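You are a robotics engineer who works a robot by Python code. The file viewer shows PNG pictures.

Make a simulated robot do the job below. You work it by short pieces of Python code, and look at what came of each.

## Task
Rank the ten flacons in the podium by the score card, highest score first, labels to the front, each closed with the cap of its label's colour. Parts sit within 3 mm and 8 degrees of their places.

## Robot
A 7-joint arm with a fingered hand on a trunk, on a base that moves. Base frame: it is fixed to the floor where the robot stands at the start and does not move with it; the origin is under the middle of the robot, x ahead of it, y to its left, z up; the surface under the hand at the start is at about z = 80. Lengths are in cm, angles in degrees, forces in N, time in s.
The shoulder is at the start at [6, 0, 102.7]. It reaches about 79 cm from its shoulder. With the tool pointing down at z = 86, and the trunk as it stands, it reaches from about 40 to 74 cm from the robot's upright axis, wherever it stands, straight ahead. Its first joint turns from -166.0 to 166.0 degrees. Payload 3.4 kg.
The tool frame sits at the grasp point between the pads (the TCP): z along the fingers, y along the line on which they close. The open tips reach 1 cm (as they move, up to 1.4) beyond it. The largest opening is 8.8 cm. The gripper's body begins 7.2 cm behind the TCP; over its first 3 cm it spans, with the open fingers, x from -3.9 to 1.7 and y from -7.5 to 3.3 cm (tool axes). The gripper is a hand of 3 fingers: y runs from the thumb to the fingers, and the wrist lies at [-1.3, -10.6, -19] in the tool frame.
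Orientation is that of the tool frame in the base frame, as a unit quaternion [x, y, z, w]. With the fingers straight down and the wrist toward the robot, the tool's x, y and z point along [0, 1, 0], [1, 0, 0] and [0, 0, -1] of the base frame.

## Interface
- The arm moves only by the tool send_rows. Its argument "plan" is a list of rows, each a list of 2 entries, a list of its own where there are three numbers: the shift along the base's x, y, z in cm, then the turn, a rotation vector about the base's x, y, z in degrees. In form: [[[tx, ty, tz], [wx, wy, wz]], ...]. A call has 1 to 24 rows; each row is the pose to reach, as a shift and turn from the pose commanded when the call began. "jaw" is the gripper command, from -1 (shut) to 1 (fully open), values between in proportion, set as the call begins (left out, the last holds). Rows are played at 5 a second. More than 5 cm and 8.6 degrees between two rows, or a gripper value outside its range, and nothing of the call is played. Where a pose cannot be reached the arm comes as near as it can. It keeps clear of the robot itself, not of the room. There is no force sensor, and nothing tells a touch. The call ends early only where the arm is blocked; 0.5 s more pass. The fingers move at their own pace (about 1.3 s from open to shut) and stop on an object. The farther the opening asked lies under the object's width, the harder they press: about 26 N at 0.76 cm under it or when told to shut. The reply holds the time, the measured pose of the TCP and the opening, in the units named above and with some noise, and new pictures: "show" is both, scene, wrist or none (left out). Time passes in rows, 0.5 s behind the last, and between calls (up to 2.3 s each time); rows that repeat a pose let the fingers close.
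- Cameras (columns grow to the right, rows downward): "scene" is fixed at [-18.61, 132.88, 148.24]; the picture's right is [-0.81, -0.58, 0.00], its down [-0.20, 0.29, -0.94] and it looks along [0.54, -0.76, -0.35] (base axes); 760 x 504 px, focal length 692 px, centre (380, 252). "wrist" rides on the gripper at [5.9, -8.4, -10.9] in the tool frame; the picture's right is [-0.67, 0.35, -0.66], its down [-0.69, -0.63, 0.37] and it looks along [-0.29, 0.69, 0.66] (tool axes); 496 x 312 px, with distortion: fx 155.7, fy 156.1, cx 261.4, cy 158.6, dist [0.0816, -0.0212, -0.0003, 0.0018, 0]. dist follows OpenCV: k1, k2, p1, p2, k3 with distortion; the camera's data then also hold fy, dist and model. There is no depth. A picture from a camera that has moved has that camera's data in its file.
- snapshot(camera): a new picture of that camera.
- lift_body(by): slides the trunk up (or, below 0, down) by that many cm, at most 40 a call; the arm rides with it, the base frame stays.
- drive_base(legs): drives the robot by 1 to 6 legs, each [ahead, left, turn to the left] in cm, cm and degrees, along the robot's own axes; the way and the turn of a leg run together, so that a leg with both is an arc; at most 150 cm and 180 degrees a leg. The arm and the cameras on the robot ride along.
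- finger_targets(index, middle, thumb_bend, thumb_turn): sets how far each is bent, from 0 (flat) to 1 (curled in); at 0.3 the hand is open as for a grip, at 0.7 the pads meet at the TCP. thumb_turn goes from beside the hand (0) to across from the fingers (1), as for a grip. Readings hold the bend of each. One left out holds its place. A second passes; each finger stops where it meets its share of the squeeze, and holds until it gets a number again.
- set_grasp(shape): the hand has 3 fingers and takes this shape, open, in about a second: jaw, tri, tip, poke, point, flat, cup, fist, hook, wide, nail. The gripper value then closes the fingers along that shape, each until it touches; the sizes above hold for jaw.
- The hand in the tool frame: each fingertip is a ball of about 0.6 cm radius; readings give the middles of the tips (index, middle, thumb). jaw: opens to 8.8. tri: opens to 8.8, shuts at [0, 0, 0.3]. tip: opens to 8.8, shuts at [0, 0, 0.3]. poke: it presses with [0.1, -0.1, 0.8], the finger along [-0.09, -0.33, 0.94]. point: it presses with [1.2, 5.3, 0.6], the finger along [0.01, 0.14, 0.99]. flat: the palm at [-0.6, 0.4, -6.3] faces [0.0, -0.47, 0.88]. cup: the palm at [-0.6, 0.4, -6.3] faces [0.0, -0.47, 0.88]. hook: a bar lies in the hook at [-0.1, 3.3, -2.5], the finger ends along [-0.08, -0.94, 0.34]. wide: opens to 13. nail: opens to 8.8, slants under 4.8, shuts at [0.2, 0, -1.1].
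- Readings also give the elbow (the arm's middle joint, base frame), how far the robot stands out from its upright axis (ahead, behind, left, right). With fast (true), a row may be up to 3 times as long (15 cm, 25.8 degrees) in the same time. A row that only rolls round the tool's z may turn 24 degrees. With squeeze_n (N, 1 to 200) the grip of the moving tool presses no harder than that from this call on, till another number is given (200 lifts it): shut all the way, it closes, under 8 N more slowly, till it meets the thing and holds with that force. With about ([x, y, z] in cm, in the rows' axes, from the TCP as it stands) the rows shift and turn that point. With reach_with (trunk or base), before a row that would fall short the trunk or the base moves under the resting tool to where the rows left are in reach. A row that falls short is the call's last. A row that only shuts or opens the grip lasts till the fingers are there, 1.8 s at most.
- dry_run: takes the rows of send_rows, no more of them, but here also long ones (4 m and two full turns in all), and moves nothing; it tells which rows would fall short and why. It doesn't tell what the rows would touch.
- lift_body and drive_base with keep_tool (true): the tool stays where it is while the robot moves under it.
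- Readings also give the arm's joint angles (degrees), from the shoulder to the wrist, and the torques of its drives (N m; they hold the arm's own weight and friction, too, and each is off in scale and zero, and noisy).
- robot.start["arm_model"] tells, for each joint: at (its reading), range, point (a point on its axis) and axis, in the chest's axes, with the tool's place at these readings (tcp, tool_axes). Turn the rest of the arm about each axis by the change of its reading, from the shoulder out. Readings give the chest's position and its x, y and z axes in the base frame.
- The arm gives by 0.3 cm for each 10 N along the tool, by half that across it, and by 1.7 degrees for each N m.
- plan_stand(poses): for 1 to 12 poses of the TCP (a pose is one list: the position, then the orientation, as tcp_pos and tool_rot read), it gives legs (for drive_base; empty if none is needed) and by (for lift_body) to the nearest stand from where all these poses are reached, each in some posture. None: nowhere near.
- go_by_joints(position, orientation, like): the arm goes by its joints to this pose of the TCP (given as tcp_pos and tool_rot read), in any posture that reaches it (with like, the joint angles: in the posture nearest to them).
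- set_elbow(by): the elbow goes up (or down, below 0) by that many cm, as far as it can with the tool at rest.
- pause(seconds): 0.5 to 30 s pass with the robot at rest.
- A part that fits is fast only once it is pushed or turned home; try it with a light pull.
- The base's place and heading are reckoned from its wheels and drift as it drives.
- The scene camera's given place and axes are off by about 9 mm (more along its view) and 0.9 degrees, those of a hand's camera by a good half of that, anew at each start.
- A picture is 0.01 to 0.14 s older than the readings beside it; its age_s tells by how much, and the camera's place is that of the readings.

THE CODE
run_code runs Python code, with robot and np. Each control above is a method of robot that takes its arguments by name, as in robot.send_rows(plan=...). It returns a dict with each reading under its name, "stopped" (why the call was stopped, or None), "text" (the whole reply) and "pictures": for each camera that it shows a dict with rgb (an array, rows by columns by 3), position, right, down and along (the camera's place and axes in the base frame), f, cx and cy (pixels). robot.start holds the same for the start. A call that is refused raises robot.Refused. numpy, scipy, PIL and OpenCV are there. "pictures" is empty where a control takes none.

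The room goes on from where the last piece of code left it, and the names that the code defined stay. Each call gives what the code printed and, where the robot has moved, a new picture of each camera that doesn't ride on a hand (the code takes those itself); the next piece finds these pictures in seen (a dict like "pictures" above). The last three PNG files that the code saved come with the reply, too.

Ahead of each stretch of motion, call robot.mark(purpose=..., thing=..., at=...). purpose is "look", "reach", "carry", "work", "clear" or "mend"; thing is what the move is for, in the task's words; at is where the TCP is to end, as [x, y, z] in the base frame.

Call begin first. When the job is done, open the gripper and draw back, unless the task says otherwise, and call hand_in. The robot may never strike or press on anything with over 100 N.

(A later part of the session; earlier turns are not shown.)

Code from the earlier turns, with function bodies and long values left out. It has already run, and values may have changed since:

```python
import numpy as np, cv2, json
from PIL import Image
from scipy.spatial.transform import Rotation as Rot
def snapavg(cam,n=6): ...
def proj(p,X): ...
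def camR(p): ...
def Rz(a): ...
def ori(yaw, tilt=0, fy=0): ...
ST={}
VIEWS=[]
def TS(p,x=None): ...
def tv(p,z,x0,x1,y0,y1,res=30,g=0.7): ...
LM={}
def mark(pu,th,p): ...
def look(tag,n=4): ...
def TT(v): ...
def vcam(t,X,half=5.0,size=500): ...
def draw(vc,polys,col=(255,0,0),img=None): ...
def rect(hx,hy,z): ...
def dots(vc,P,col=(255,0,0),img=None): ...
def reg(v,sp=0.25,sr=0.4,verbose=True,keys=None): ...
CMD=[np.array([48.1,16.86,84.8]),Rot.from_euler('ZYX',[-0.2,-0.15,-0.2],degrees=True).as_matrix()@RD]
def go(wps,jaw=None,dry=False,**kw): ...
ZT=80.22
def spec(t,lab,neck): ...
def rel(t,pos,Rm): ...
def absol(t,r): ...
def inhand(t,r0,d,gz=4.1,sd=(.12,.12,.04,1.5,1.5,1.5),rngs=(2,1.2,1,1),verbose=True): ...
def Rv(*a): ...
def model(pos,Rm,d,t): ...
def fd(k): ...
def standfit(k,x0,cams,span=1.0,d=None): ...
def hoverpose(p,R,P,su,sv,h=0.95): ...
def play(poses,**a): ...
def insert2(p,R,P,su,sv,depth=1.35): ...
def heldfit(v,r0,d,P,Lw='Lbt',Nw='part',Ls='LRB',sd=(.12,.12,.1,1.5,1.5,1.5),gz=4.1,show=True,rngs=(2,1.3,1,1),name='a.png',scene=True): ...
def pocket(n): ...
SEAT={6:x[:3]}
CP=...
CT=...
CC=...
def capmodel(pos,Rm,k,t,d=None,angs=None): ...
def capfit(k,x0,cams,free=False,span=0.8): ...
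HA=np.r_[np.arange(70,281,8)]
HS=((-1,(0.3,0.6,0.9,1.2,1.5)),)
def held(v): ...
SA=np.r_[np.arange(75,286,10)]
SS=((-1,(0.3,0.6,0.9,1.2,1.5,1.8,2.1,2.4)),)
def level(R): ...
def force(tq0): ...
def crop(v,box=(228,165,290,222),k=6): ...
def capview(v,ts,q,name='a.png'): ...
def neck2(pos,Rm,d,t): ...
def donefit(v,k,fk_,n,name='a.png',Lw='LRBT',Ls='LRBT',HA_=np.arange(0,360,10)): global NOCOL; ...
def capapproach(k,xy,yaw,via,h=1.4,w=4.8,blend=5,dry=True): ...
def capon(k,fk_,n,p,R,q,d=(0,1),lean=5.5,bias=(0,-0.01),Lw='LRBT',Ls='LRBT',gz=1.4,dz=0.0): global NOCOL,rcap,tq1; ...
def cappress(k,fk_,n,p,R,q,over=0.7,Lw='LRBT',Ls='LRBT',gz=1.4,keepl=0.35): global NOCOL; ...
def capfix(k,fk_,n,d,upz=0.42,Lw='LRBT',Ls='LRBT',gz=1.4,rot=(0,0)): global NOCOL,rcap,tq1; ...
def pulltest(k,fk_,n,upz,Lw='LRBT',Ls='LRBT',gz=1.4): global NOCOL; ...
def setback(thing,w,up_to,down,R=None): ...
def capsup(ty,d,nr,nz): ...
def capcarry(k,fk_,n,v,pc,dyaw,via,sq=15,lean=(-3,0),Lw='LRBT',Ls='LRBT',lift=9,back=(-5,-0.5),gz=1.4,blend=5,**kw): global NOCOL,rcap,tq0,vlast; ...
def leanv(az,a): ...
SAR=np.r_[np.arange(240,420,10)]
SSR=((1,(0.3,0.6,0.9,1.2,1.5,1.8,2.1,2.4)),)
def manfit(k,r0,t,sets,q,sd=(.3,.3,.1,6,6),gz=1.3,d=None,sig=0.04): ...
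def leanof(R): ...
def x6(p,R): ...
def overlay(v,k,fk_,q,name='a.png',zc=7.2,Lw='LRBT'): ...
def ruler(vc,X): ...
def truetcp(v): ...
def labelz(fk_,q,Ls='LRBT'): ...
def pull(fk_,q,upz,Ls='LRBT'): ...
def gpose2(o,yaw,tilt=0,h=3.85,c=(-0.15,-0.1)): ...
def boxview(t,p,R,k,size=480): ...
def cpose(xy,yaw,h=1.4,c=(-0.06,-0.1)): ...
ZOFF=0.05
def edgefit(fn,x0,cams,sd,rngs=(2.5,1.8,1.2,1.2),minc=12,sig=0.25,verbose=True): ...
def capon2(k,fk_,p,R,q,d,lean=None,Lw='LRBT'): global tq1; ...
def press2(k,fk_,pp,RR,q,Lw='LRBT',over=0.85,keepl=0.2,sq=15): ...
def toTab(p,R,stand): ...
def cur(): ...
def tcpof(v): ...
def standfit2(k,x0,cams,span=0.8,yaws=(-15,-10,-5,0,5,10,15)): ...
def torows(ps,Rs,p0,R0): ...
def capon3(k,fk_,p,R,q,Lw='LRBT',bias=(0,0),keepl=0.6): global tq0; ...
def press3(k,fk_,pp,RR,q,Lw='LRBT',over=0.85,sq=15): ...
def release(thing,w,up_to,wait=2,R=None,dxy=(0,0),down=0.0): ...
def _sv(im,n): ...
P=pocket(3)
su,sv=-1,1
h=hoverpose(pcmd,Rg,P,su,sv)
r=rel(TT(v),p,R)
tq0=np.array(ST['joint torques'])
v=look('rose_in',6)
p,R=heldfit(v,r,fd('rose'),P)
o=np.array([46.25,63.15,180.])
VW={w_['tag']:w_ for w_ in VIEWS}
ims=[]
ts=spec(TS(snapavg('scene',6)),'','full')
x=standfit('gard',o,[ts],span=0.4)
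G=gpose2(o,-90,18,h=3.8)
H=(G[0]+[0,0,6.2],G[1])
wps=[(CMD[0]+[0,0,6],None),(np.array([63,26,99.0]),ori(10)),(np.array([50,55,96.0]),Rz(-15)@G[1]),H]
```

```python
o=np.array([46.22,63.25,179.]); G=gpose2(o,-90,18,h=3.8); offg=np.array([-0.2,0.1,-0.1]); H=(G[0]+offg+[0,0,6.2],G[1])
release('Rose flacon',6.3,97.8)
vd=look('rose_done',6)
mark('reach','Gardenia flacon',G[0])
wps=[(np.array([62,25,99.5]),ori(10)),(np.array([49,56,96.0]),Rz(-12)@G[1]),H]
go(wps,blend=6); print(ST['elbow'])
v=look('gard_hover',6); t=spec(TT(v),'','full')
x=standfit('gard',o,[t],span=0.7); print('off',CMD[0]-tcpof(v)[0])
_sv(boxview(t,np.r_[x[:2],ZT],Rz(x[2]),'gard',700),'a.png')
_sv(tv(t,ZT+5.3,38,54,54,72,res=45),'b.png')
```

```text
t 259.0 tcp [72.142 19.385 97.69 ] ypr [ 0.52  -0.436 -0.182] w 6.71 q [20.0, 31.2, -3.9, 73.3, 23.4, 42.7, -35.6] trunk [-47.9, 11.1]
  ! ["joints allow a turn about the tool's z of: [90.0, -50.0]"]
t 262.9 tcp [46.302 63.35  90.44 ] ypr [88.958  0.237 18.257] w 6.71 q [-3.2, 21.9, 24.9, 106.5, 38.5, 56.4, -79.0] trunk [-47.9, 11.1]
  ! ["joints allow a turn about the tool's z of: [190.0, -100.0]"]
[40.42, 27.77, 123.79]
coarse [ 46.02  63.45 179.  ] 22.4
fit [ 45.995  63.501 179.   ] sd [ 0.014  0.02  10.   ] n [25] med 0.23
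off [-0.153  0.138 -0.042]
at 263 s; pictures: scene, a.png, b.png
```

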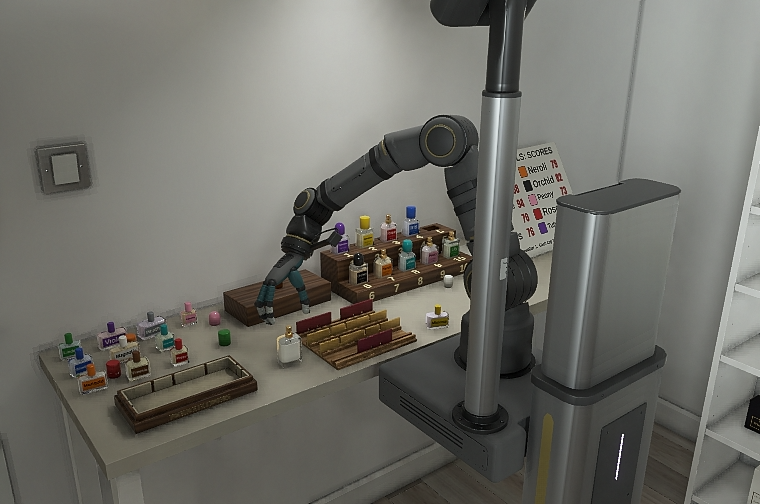

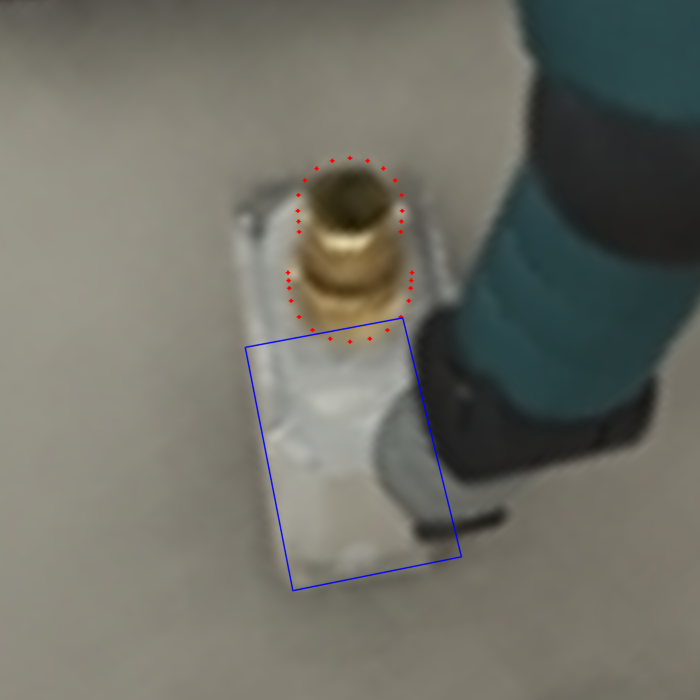

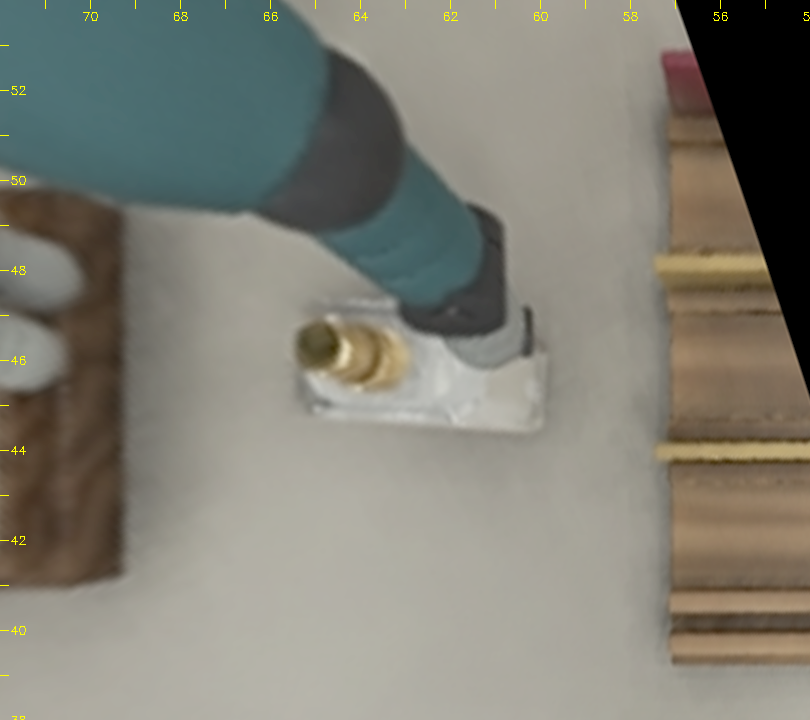

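```python
o=np.array([46.02,63.4,177.]); off=CMD[0]-tcpof(v)[0]
G=gpose2(o,-90,18,h=3.8); G=(G[0]+off,G[1])
go([(G[0]+[0,0,3.5],G[1]),G],vend=0.2)
v=look('gard_pre',6); t=spec(TT(v),'','full')
x=standfit('gard',o,[t],span=0.5)
print('rel tool',tcpof(v)[1].T@(np.r_[x[:2],ZT+3.8]-tcpof(v)[0]))
_sv(boxview(t,np.r_[x[:2],ZT],Rz(x[2]),'gard',700),'a.png')
_sv(tv(t,ZT+5.3,41,51,58,68,res=70),'b.png')
```

```text
t 264.2 tcp [46.013 63.439 84.36 ] ypr [87.09   0.248 17.944] w 6.71 q [-3.2, 29.0, 25.3, 110.1, 40.8, 46.5, -85.1] trunk [-47.9, 11.1]
  ! ["joints allow a turn about the tool's z of: [50.0, -130.0]"]
coarse [ 46.12  63.4  177.  ] 22.2
fit [ 46.176  63.469 177.   ] sd [ 0.013  0.021 10.   ] n [24] med 0.25
rel tool [-0.33  -0.033  0.369]
at 264 s; pictures: scene, a.png, b.png
```

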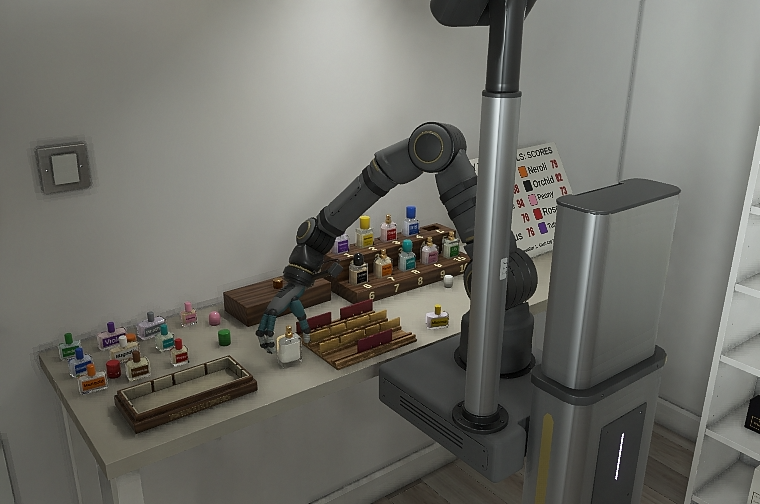

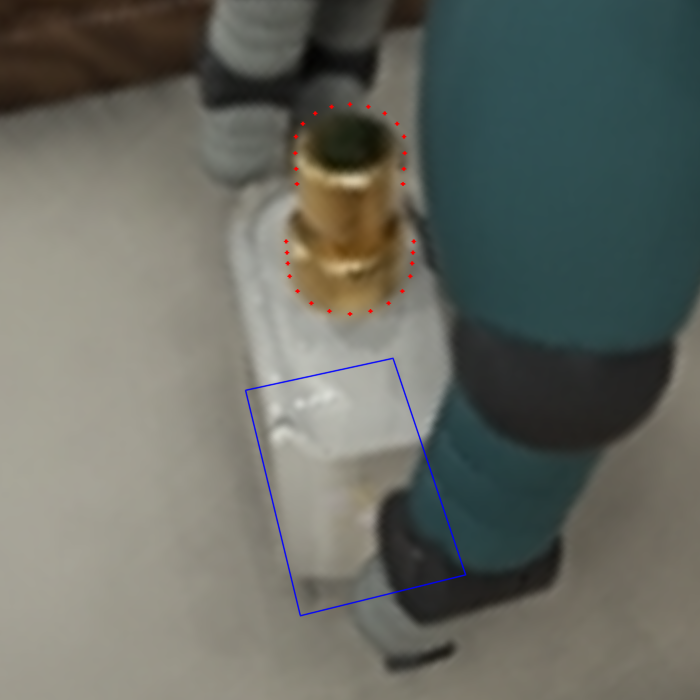

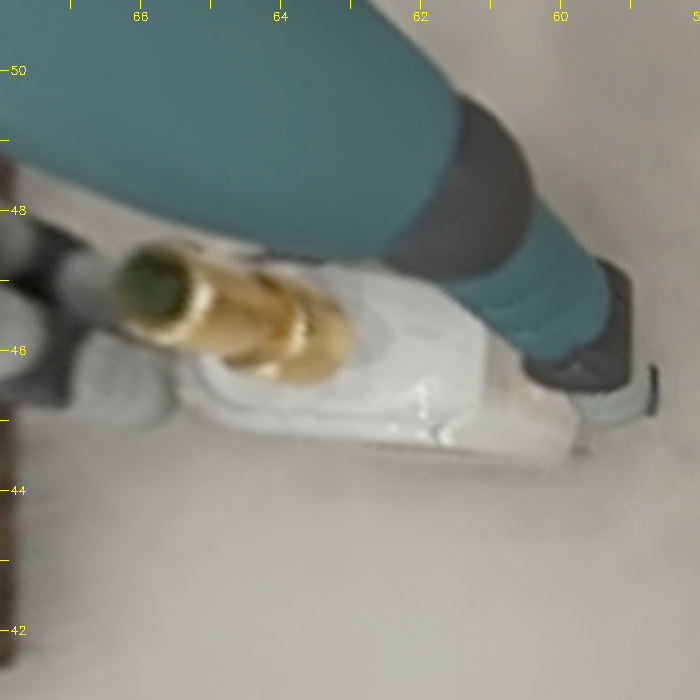

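```python
pf=np.r_[x[:2],ZT]; Rf=Rz(176.7)
pcmd=pf+CMD[0]-tcpof(v)[0]
play([(CMD[0]+[0.14,0,0],CMD[1])],jaw=-1,squeeze_n=14); print(ST['fingertips'])
vg=look('gard_grip',6); tg=spec(TT(vg),'','full')
pg,Rg=inhand(tg,rel(tg,pf,Rf),fd('gard'),gz=3.8,sd=(.15,.15,.04,1,1,1))
print(pg-pf,x6(pg,Rg))
_sv(boxview(tg,pg,Rg,'gard',700),'a.png')
_sv(tv(tg,ZT+5.3,41,51,58,68,res=70),'b.png')
r=rel(tg,pg,Rg); pcmd=pcmd+pg-pf
P=pocket(5); su,sv=-1,1
h=hoverpose(pcmd,Rg,P,su,sv); print(P,h[0])
R0g=CMD[1].copy()
w1=[(CMD[0]+[0,0,8],None),(np.array([50,52,97.0]),Rz(-45)@R0g),(np.array([55,34,99.0]),Rz(-100)@R0g)]
w2=[(np.array([61,10,99.5]),Rz(-168)@R0g),(h[0]+[-3.0,0,4.0],h[1]),(h[0]+[0,0,1.5],None),h]
go(w1+w2,dry=True)
```

```text
t 264.9 tcp [46.082 63.555 84.32 ] ypr [87.09   0.248 17.944] w 5.0 q [-3.3, 29.2, 25.2, 109.8, 40.7, 46.5, -85.0] trunk [-47.9, 11.1]
  ! ["joints allow a turn about the tool's z of: [50.0, -130.0]"]
[[0.48, 2.88, 0.34], [-0.94, 3.01, 0.31], [0.0, -3.33, 0.18]]
fit [-0.095 -0.012 -0.008 -0.054 -0.456  0.   ] sd [0.037 0.051 0.039 0.953 0.678 1.   ] n [17] med 0.2
[-0.065 -0.015 -0.008] [ 46.112  63.454  80.212  -0.054  -0.456 176.7  ]
[71.968  4.53  89.166] [71.513  4.67  94.333]
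29 rows; every row is in reach
at 265 s; pictures: scene, a.png, b.png
```

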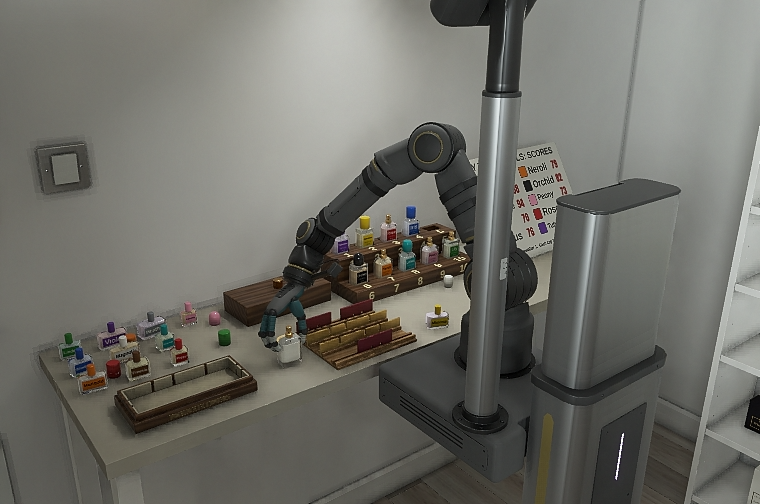

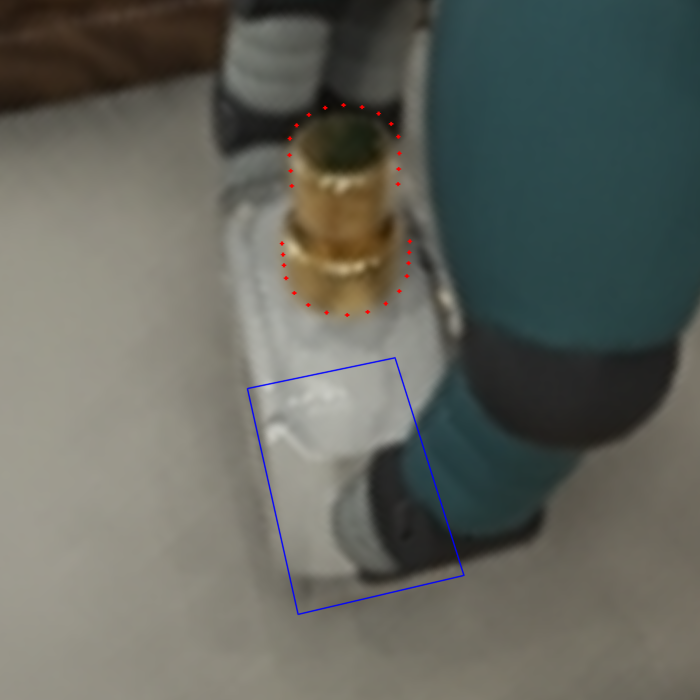

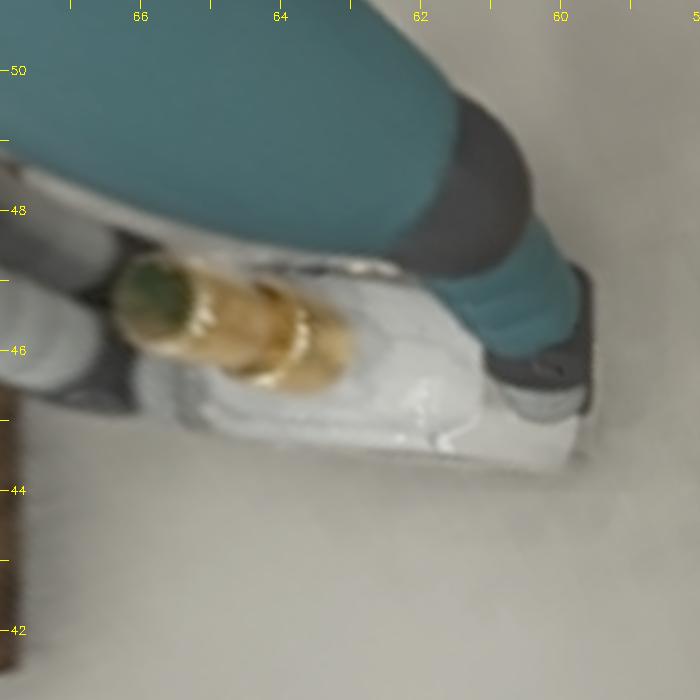

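```python
vg=look('gard_grip2',6); tg=spec(TT(vg),'','full')
rr=robot.snapshot(camera='wrist'); print(rr['text'][:600])
pg2,Rg2=inhand(tg,rel(tg,pf,Rf),fd('gard'),gz=3.8,sd=(.15,.15,.04,1,1,1))
print(pg2-pf,x6(pg2,Rg2))
_sv(boxview(tg,pg2,Rg2,'gard',700),'a.png')
_sv(tv(tg,ZT+5.3,41,51,58,68,res=70),'b.png')
```

```text
taken
fit [-0.092 -0.004 -0.006 -0.012 -0.422  0.   ] sd [0.033 0.051 0.039 0.953 0.653 1.   ] n [16] med 0.09
[-0.064 -0.005 -0.005] [ 46.112  63.464  80.215  -0.012  -0.422 176.7  ]
at 265 s; pictures: a.png, b.png
```

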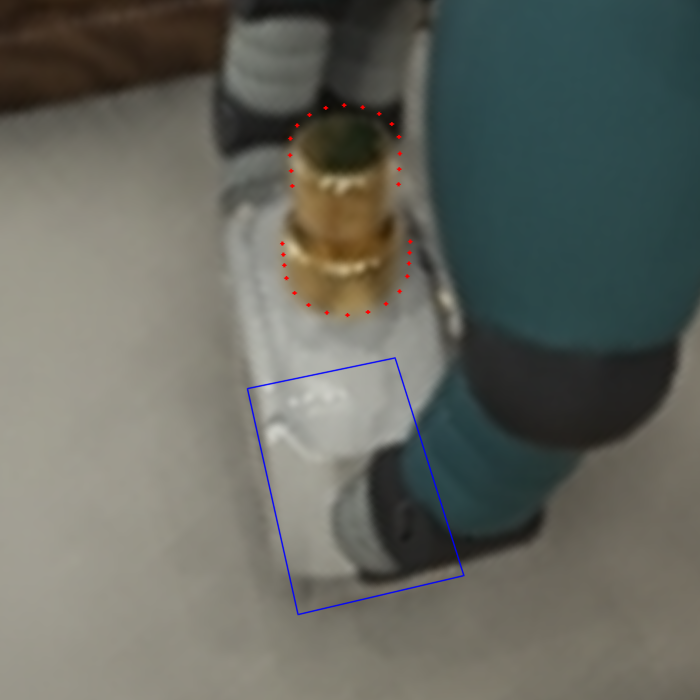

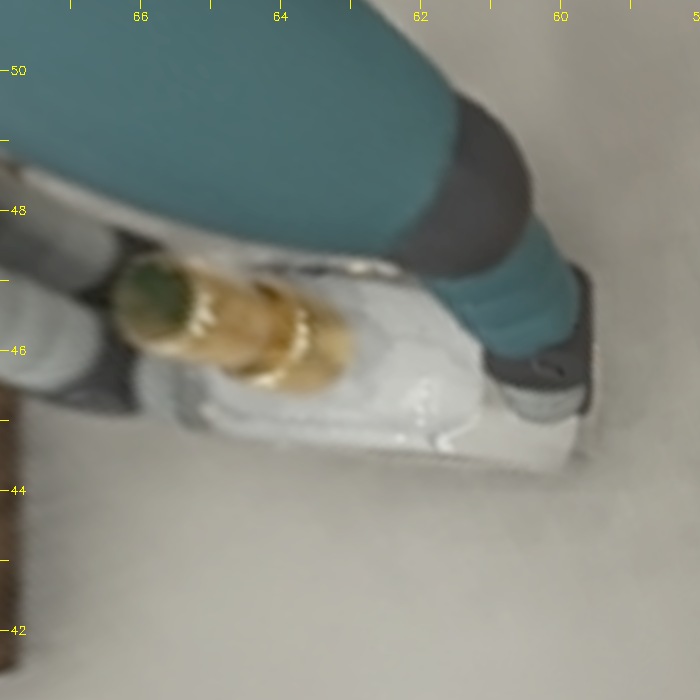

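```python
mark('carry','Gardenia flacon',h[0]-[0,0,2.3])
w1=[(CMD[0]+[0,0,6],Rz(-4)@R0g),(np.array([50,52,97.0]),Rz(-45)@R0g),(np.array([55,34,99.0]),Rz(-100)@R0g),(np.array([60,13,99.7]),Rz(-158)@R0g)]
w2=[(h[0]+[-3.0,0,4.2],h[1]),(h[0]+[0,0,1.6],None),h]
go(w1,dry=True,wmax=8.3,vend=0.6)
go(w1,blend=5,wmax=8.3,vend=0.6); print(ST['elbow'],ST['fingertips'])
if 3.2<ST['width']<3.9:
    go(w2,blend=3,a0=0.6); print(ST['elbow'],ST['fingertips'])
    v=look('gard_over',6); reg(v)
    p,R=heldfit(v,r,fd('gard'),P,Lw='',Nw='full',Ls='',sd=(.15,.15,.1,1,1,1),gz=3.8,scene=False)
    _sv(np.asarray(Image.fromarray(np.clip(v['rgb'],0,255).astype(np.uint8)).resize((1488,936),Image.LANCZOS)),'b.png')
```

```text
22 rows; every row is in reach
t 270.4 tcp [60.149 12.933 99.85 ] ypr [-71.279  -0.029  18.302] w 3.51 q [51.0, 5.7, 26.4, 107.6, -33.1, 33.3, 74.6] trunk [-47.9, 11.1]
  ! ["joints allow a turn about the tool's z of: [100.0, -10.0]"]
[31.38, 24.38, 126.17] [[0.41, 2.17, 0.23], [-0.96, 2.27, 0.28], [0.06, -2.73, 0.17]]
t 272.1 tcp [71.797  4.453 94.34 ] ypr [-89.845  -3.984  25.488] w 3.45 q [36.0, 39.6, 17.7, 74.0, -61.8, 42.5, 110.6] trunk [-47.9, 11.1]
  ! ["joints allow a turn about the tool's z of: [40.0, -140.0]"]
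[40.12, 14.28, 118.54] [[0.57, 2.23, 0.29], [-0.92, 2.36, 0.32], [-0.14, -2.64, 0.24]]
no digits
fit [ 0.089 -0.082 -0.163 -0.727 -0.028 -0.087  0.     0.   ] sd [0.038 0.069 0.079 0.907 0.668 0.998 0.05  0.04 ] n [28] med 0.28
foot [ 0.312 -0.535  0.832] rot [-4.616 -7.001 -0.163]
at 272 s; pictures: scene, a.png, b.png
```

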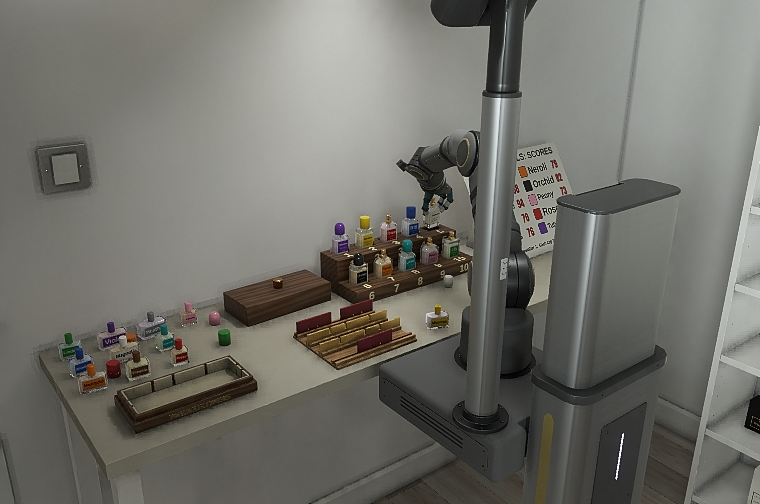

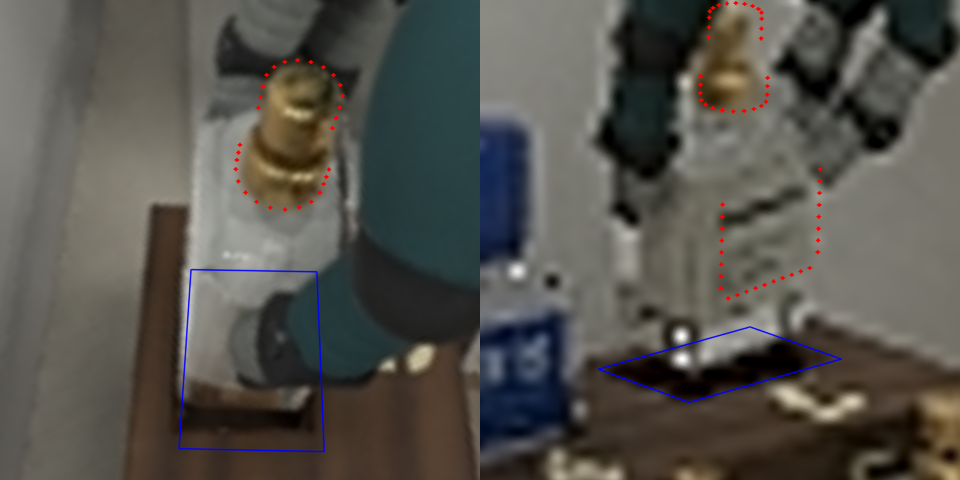

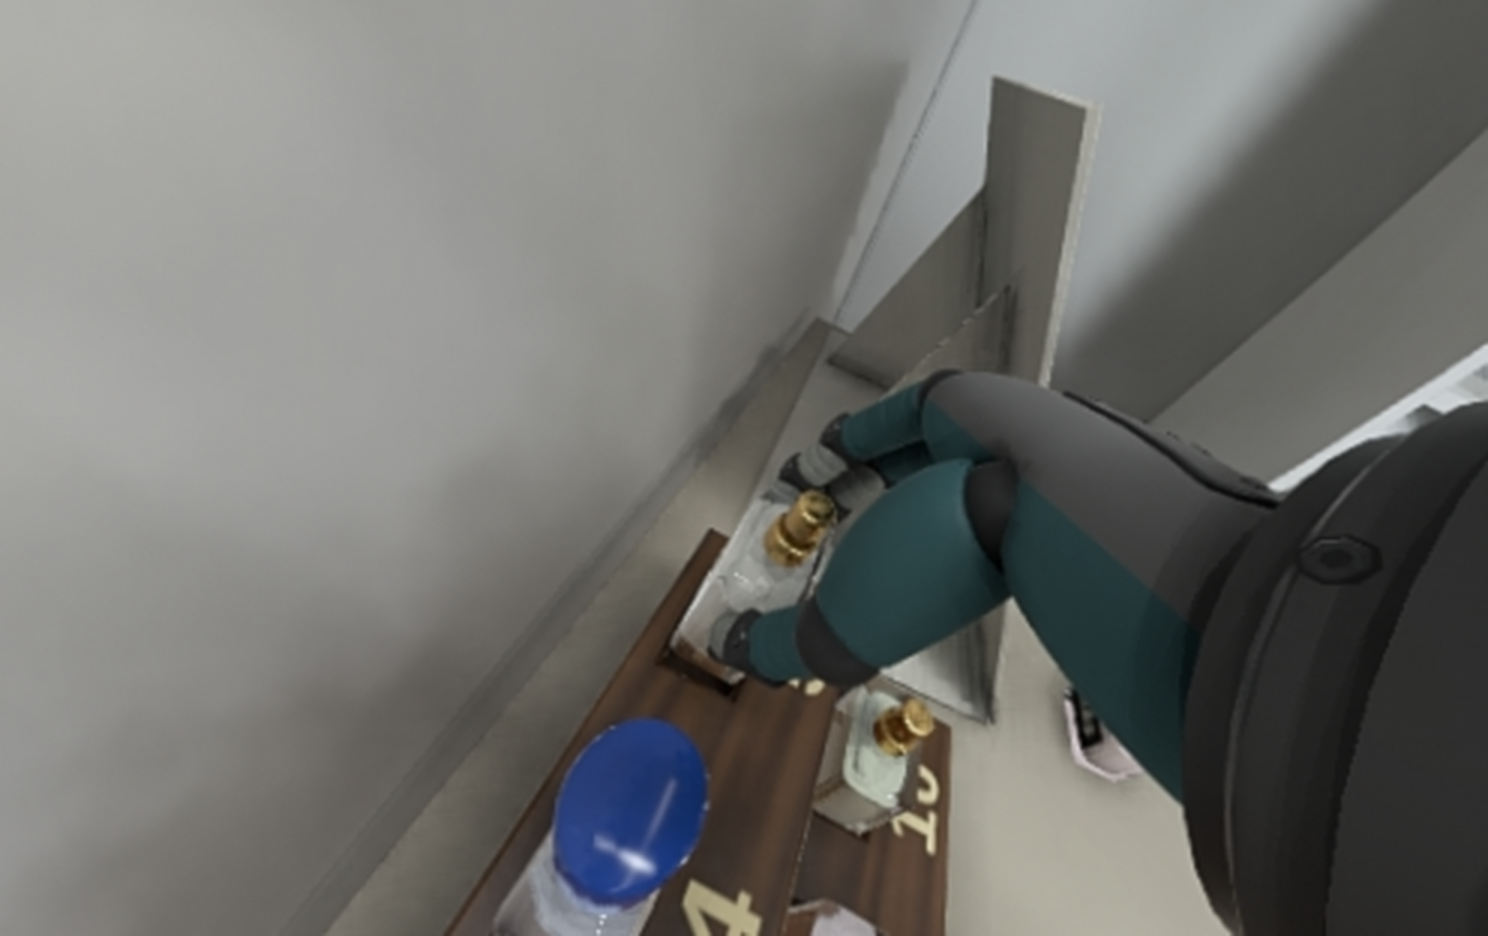

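```python
VW={w_['tag']:w_ for w_ in VIEWS}
v['jit']=np.array([-0.04,0.36,-0.04,0,0.03,0.1])
a=tv(TT(v),P[2],66,77,-1,15,res=50); b=tv(TT(VW['peony_over']),P[2],66,77,-1,15,res=50)
_sv(np.hstack([np.asarray(a),np.asarray(b)]),'a.png')
```

```text
at 272 s; pictures: a.png
```

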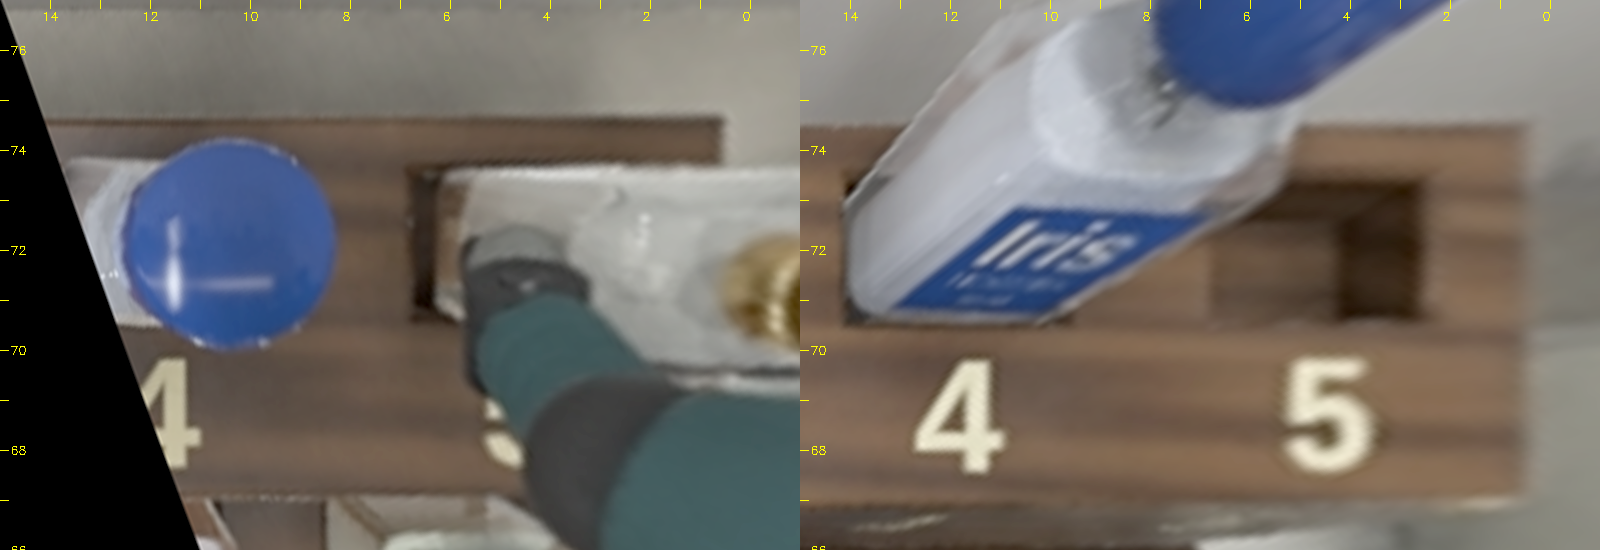

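```python
v['jit']=np.array([-0.13,0.32,-0.04,0,0.03,0.1])
def heldfit2(v,r0,d,P,Lw='',Nw='full',Ls='',Ns='full',sd=(.15,.15,.08,1,1,1),gz=3.8,rngs=(2,1.3,1,1),name='a.png'):
    t=spec(TT(v),Lw,Nw); S=snapavg('scene',8); ts=spec(TS(S),Ls,Ns)
    p0,R0_=absol(t,r0); g=p0+R0_@[0,0,gz]
    def pose(x):
        R=Rv(*x[3:6])@R0_; return g+x[:3]-R@[0,0,gz],R
    def fn(x,c):
        p,R=pose(x)
        if c is ts: p=p+x[6]*camR(ts)[:,0]+x[7]*camR(ts)[:,1]
        return model(p,R,d,c)
    x=edgefit(fn,np.zeros(8),[t,ts],list(sd)+[0.05,0.04],rngs=rngs,minc=6)
    p,R=pose(x); print('foot',p-P,'rot',np.degrees(Rot.from_matrix(R).as_rotvec()))
    vs=vcam(ts,P+[0,0,3.5],6,700); ims=dots(vs,model(p,R,d,spec(ts,'LRB','full'))[0]); ims=draw(vs,[rect(1.58,2.34,0)+P],(0,0,255),ims); ims=draw(vs,[rect(1.33,2.1,0)@R.T+p],(0,255,0),ims)
    vc=vcam(t,p+[0,0,3.0],4.8,700); im=dots(vc,model(p,R,d,t)[0]); im=draw(vc,[rect(1.58,2.34,0)+P],(0,0,255),im); im=draw(vc,[rect(1.33,2.1,0)@R.T+p],(0,255,0),im)
    Image.fromarray(np.hstack([im,ims])).save(name)
    return p,R
p0_,R0_=absol(TT(v),r); print('rigid',p0_-P)
p,R=heldfit2(v,r,fd('gard'),P)
```

```text
rigid [ 0.099 -0.084  0.952]
fit [ 0.116  0.056 -0.007 -0.72   0.037 -0.09  -0.019 -0.011] sd [0.038 0.052 0.045 0.862 0.66  0.997 0.036 0.035] n [20, 26] med 0.22
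foot [ 0.213 -0.077  0.948] rot [-4.603 -6.909 -0.064]
at 272 s; pictures: a.png
```

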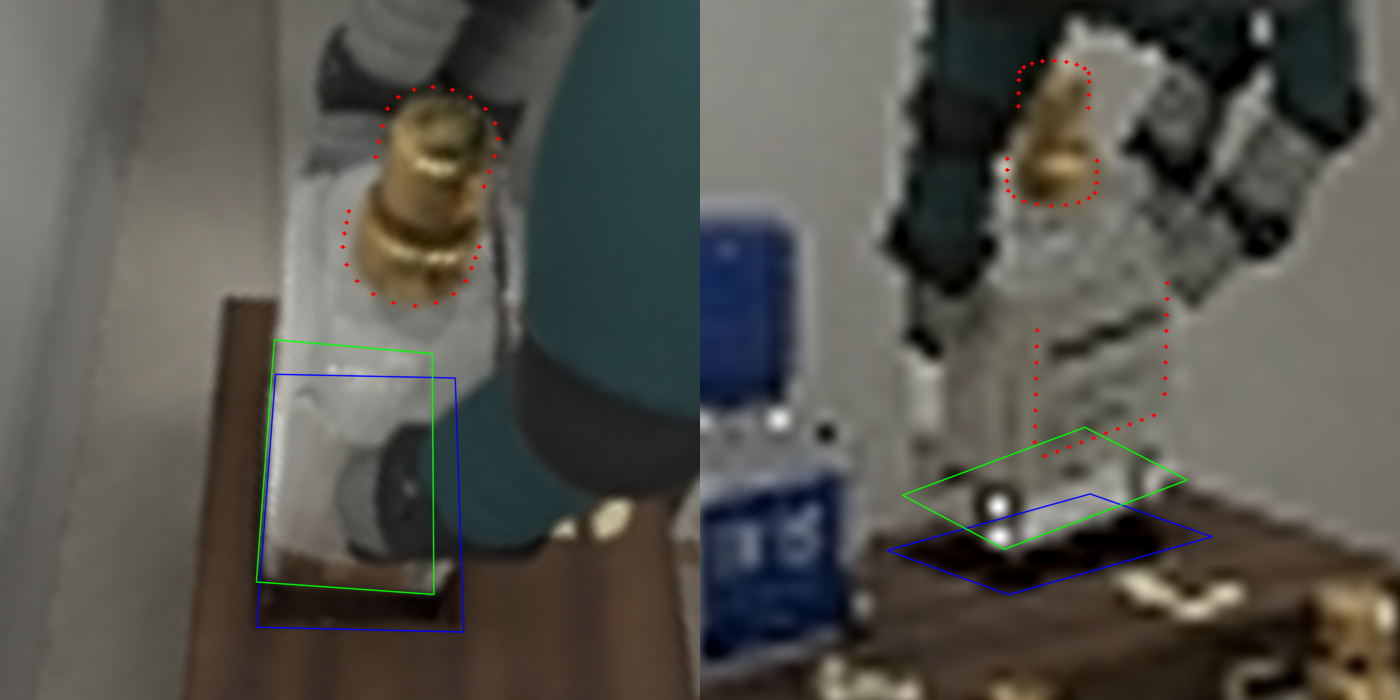

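```python
r=rel(TT(v),p,R); tq0=np.array(ST['joint torques']); vprev=v
insert2(p,R,P+[0.01,0.02,0],su,sv)
print('F',force(tq0),ST['fingertips'])
v=look('gard_in',6); v['jit']=vprev['jit'].copy()
p,R=heldfit2(v,r,fd('gard'),P)
```

```text
t 274.3 tcp [71.931  4.223 92.05 ] ypr [-89.732   0.422  18.557] w 3.47 q [36.6, 47.1, 20.8, 62.9, -55.3, 51.0, 98.6] trunk [-47.9, 11.1]
  ! ["joints allow a turn about the tool's z of: [20.0, -120.0]"]
F [ 0.787 -2.363  0.403] [[0.56, 2.26, 0.3], [-0.92, 2.36, 0.32], [0.08, -2.61, 0.25]]
fit [-0.087 -0.096 -0.039 -0.337  0.259 -0.002 -0.036  0.003] sd [0.037 0.055 0.043 0.869 0.675 1.    0.037 0.034] n [25, 30] med 0.27
foot [-0.297  0.023 -1.251] rot [-0.813  0.252  0.049]
at 274 s; pictures: scene, a.png
```

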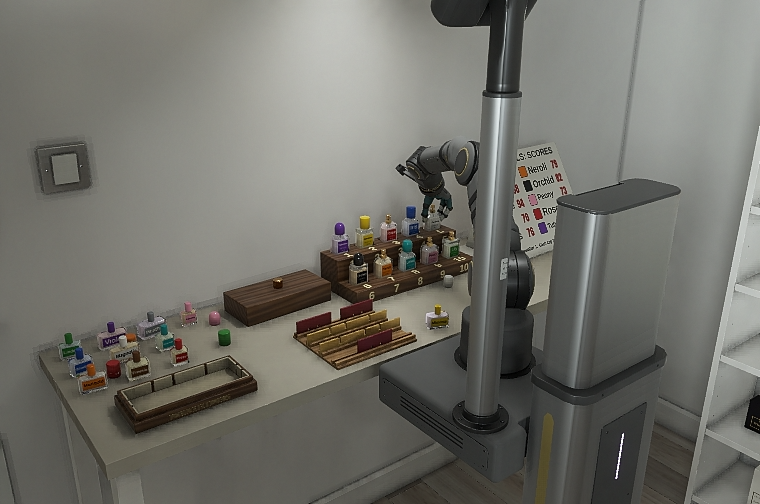

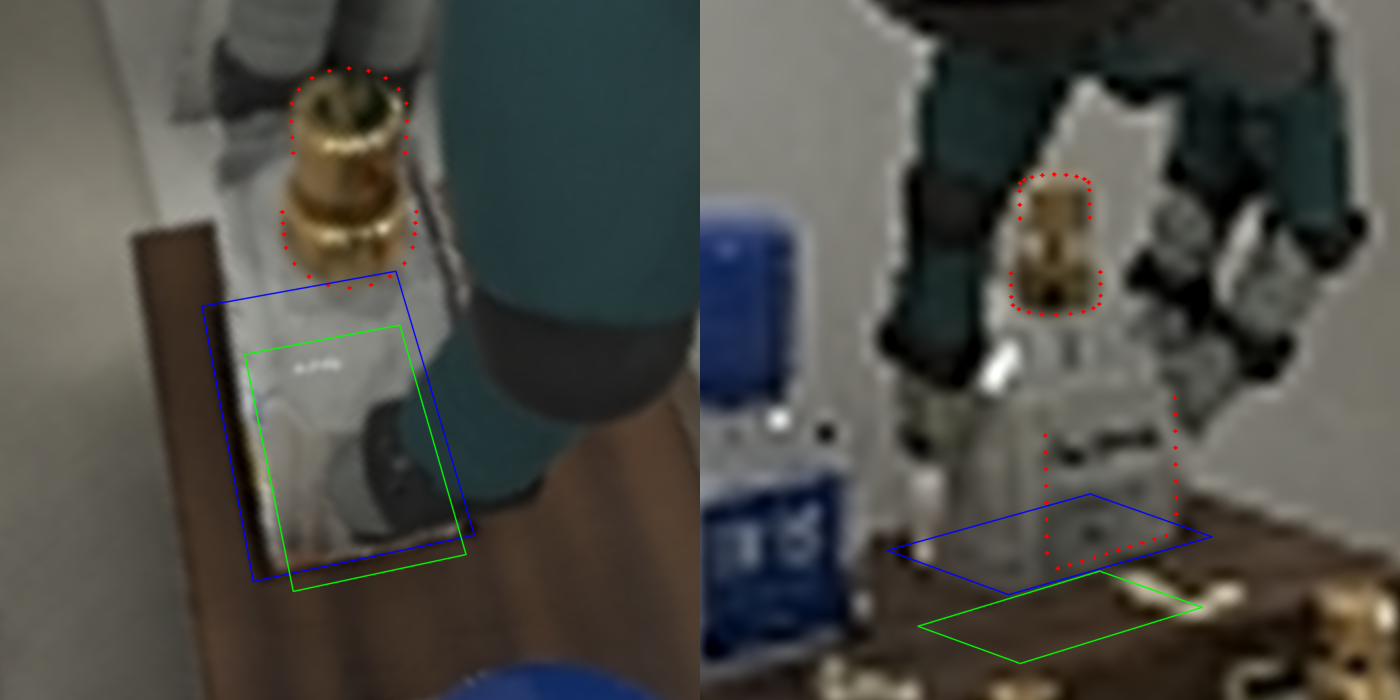

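```python
SEAT[5]=np.r_[P[:2]+[-0.15,0.02],P[2]-1.35]
print({k:np.round(LM[k],2) for k in LM}); print(CT,CC,CP)
ts=TS(snapavg('scene',8))
xw=capfit('white',[55.5,13.0],[ts],span=0.6); print(xw)
vs=vcam(ts,np.r_[xw,82.],7,700); _sv(dots(vs,capmodel(np.r_[xw,ZT],np.eye(3),'white',ts)[0]),'a.png')
print([ (w_['tag'],np.round(np.atleast_2d(proj(TT(w_),np.r_[xw,82.]))[0])) for w_ in VIEWS[-22:]])
```

```text
{'t1': array([68.51, 33.97, 89.17]), 't6': array([60.79, 33.95, 83.78]), 'f1': array([66.77, 33.94, 87.26]), 'f6': array([59.03, 33.98, 81.97]), 't2': array([68.55, 26.57, 89.17]), 't7': array([61.1 , 26.53, 83.78]), 'f2': array([66.81, 26.57, 87.29]), 'f7': array([59.06, 26.55, 82.23]), 't3': array([68.63, 19.12, 89.17]), 't8': array([60.85, 19.17, 83.78]), 'f3': array([66.84, 19.13, 87.31]), 'f8': array([59.08, 19.16, 82.  ]), 't4': array([68.63, 11.75, 89.17]), 't9': array([60.9 , 11.78, 83.78]), 'f4': array([66.88, 11.73, 87.27]), 'f9': array([59.09, 11.79, 82.04]), 't5': array([68.71,  4.46, 89.17]), 't10': array([60.85,  4.32, 83.78]), 'f5': array([66.93,  4.41, 87.34]), 'f10': array([59.11,  4.26, 81.97])}
{'purple': 'dome', 'black': 'dome', 'pink': 'dome', 'teal': 'bar', 'white': 'bar', 'blue': 'cyl', 'yellow': 'cyl', 'green': 'cyl', 'red': 'cyl', 'orange': 'cyl'} {'purple': (-0.2, 1, -0.4), 'black': (0.4, 0.4, 0.3), 'pink': (-0.7, 1, 0), 'teal': (1, -0.5, -0.5), 'white': (-0.3, -0.3, -0.4), 'blue': (1, 0, -0.8), 'yellow': (-0.6, -0.2, 1), 'green': (0.8, -0.8, 0.5), 'red': (-0.7, 0.9, 0.3), 'orange': (-0.8, 0.2, 0.8)} {'purple': (44.9, 22.9), 'teal': (41.0, 16.4), 'white': (55.5, 13.0), 'blue': (39.9, -13.5), 'yellow': (39.9, -27.3), 'black': (41.9, -37.5), 'pink': (70.6, 67.6), 'green': (61.3, 69.8), 'red': (62.1, 92), 'orange': (71, 85.6)}
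coarse [55.7 12.9] 16.7
fit [55.163 13.419] sd [0.068 0.063] n [20] med 0.1
[55.163 13.419]
[('purple_over', array([237., 442.])), ('purple_on', array([260., 457.])), ('purple_press', array([260., 460.])), ('purple_done', array([231., 445.])), ('peony_h', array([438., 307.])), ('peony_pre', array([81., 22.])), ('peony_grip', array([79., 21.])), ('peony_over', array([303., 268.])), ('peony_in', array([305., 262.])), ('peony_done', array([279., 269.])), ('rose_hover', array([356., 280.])), ('rose_pre', array([393., 295.])), ('rose_grip', array([394., 295.])), ('rose_over', array([142., 410.])), ('rose_in', array([144., 444.])), ('rose_done', array([125., 412.])), ('gard_hover', array([   1., 1084.])), ('gard_pre', array([315., -96.])), ('gard_grip', array([ 316., -101.])), ('gard_grip2', array([ 316., -101.])), ('gard_over', array([340., 404.])), ('gard_in', array([326., 385.]))]
at 274 s; pictures: a.png
```

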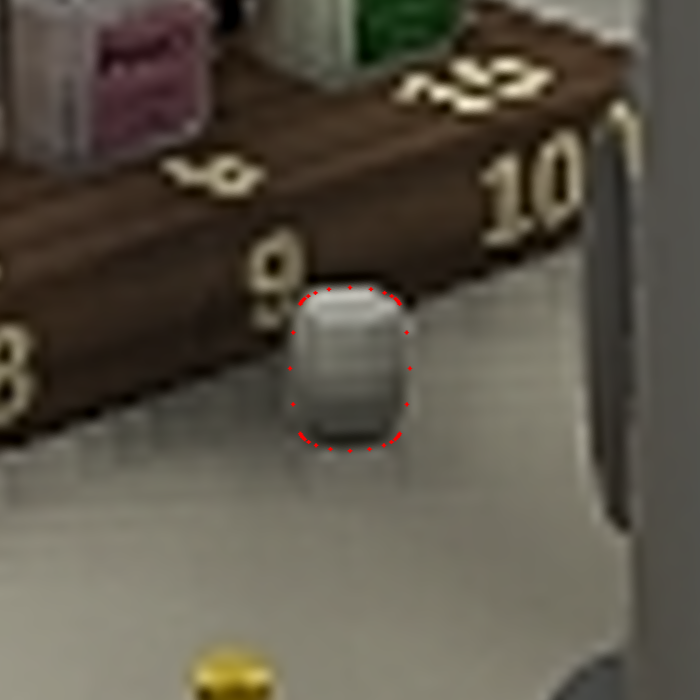

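```python
VW={w_['tag']:w_ for w_ in VIEWS}
ims=[]
for tg_ in ['peony_over','peony_in','rose_hover']:
    t=TT(VW[tg_]); vc=vcam(t,np.r_[55.3,13.2,81.6],4,400); ims.append(dots(vc,capmodel(np.r_[55.3,13.2,ZT],np.eye(3),'white',t)[0]))
_sv(np.hstack(ims),'a.png')
xyw=np.array([55.3,13.2]); G=cpose(xyw,-60,1.35)
via=[(np.array([62,8,98.5]),ori(-75,8)),(np.r_[G[0][:2],92.0],G[1])]
top=np.r_[SEAT[5][:2],SEAT[5][2]+1.35+0.3]
go([(CMD[0]+[0,0,5.8],None)]+via+[G,(G[0]+[0,0,12],None),(top+[-5,0,10],None),(top+[0,0,9.5],None),(top+[0,0,5],None)],dry=True)
print(HA,HS,SA,SS,SAR,SSR,ZOFF)
```

```text
18 rows; every row is in reach
[ 70  78  86  94 102 110 118 126 134 142 150 158 166 174 182 190 198 206 214 222 230 238 246 254 262 270 278] ((-1, (0.3, 0.6, 0.9, 1.2, 1.5)),) [ 75  85  95 105 115 125 135 145 155 165 175 185 195 205 215 225 235 245 255 265 275 285] ((-1, (0.3, 0.6, 0.9, 1.2, 1.5, 1.8, 2.1, 2.4)),) [240 250 260 270 280 290 300 310 320 330 340 350 360 370 380 390 400 410] ((1, (0.3, 0.6, 0.9, 1.2, 1.5, 1.8, 2.1, 2.4)),) 0.05
at 274 s; pictures: scene, a.png
```

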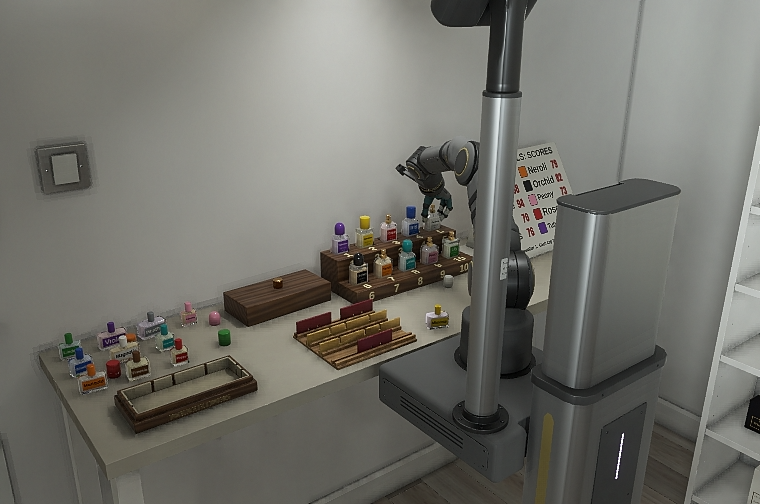

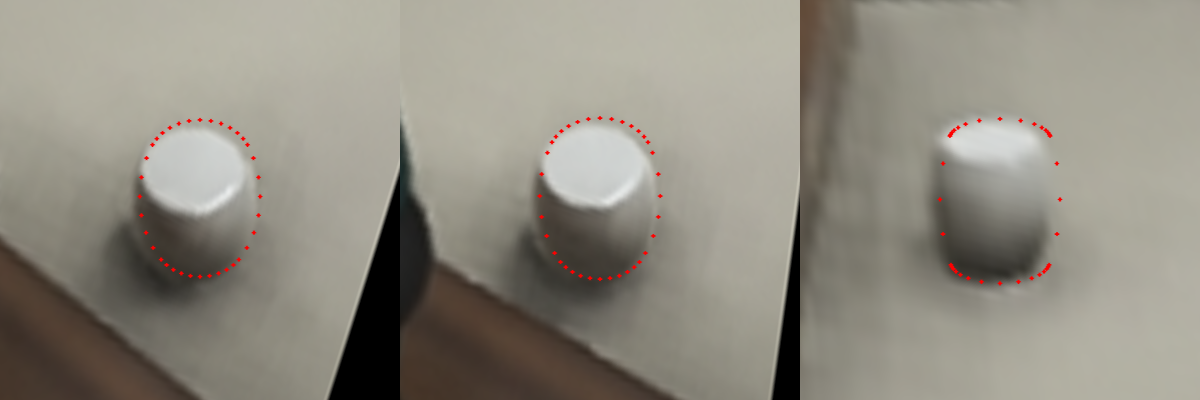

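```python
release('Gardenia flacon',5.2,97.6)
vd=look('gard_done',6)
xyw=np.array([55.45,13.25])+[-0.2,-0.05]; G=cpose(xyw,-60,1.35)
via=[(np.array([62,8,98.3]),ori(-75,8)),(np.r_[G[0][:2],92.0],G[1])]
v,pc,rt=capapproach('white',xyw,-60,via,h=1.35,w=4.5,dry=False)
reg(v)
vc=vcam(TT(v),pc+[0,0,1.4],3.2,700); _sv(dots(vc,capmodel(pc,np.eye(3),'white',held(v))[0]),'b.png')
_sv(np.asarray(Image.fromarray(np.clip(v['rgb'],0,255).astype(np.uint8)).resize((1488,936),Image.LANCZOS)),'c.png')
```

```text
t 276.8 tcp [72.003  4.328 97.47 ] ypr [-89.826   0.552  18.538] w 5.28 q [36.5, 45.2, 22.5, 56.2, -51.3, 57.6, 91.6] trunk [-47.9, 11.1]
  ! ["joints allow a turn about the tool's z of: [20.0, -120.0]"]
t 279.4 tcp [55.496 12.925 81.69 ] ypr [-59.929   0.228   0.026] w 4.35 q [44.1, 23.7, 20.7, 120.2, -82.1, 27.4, 105.8] trunk [-47.9, 11.1]
  ! ["joints allow a turn about the tool's z of: [150.0, -360.0]"]
[35.46, 17.87, 123.01]
coarse [55.25 12.6 ] 19.4
fit [55.115 12.46 ] sd [0.016 0.026] n [21] med 0.28
coarse [55.115 12.46 ] 12.4
fit [55.09  12.469] sd [0.017 0.027] n [14] med 0.17
rel tool [-0.691  0.209  1.721]
white_pre jit [-0.066  0.266 -0.047  0.071  0.036 -0.015] sd [0.079 0.04  0.099 0.338 0.388 0.187] ['t8', 't9'] rms 0.02
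at 279 s; pictures: scene, a.png, b.png, c.png
```

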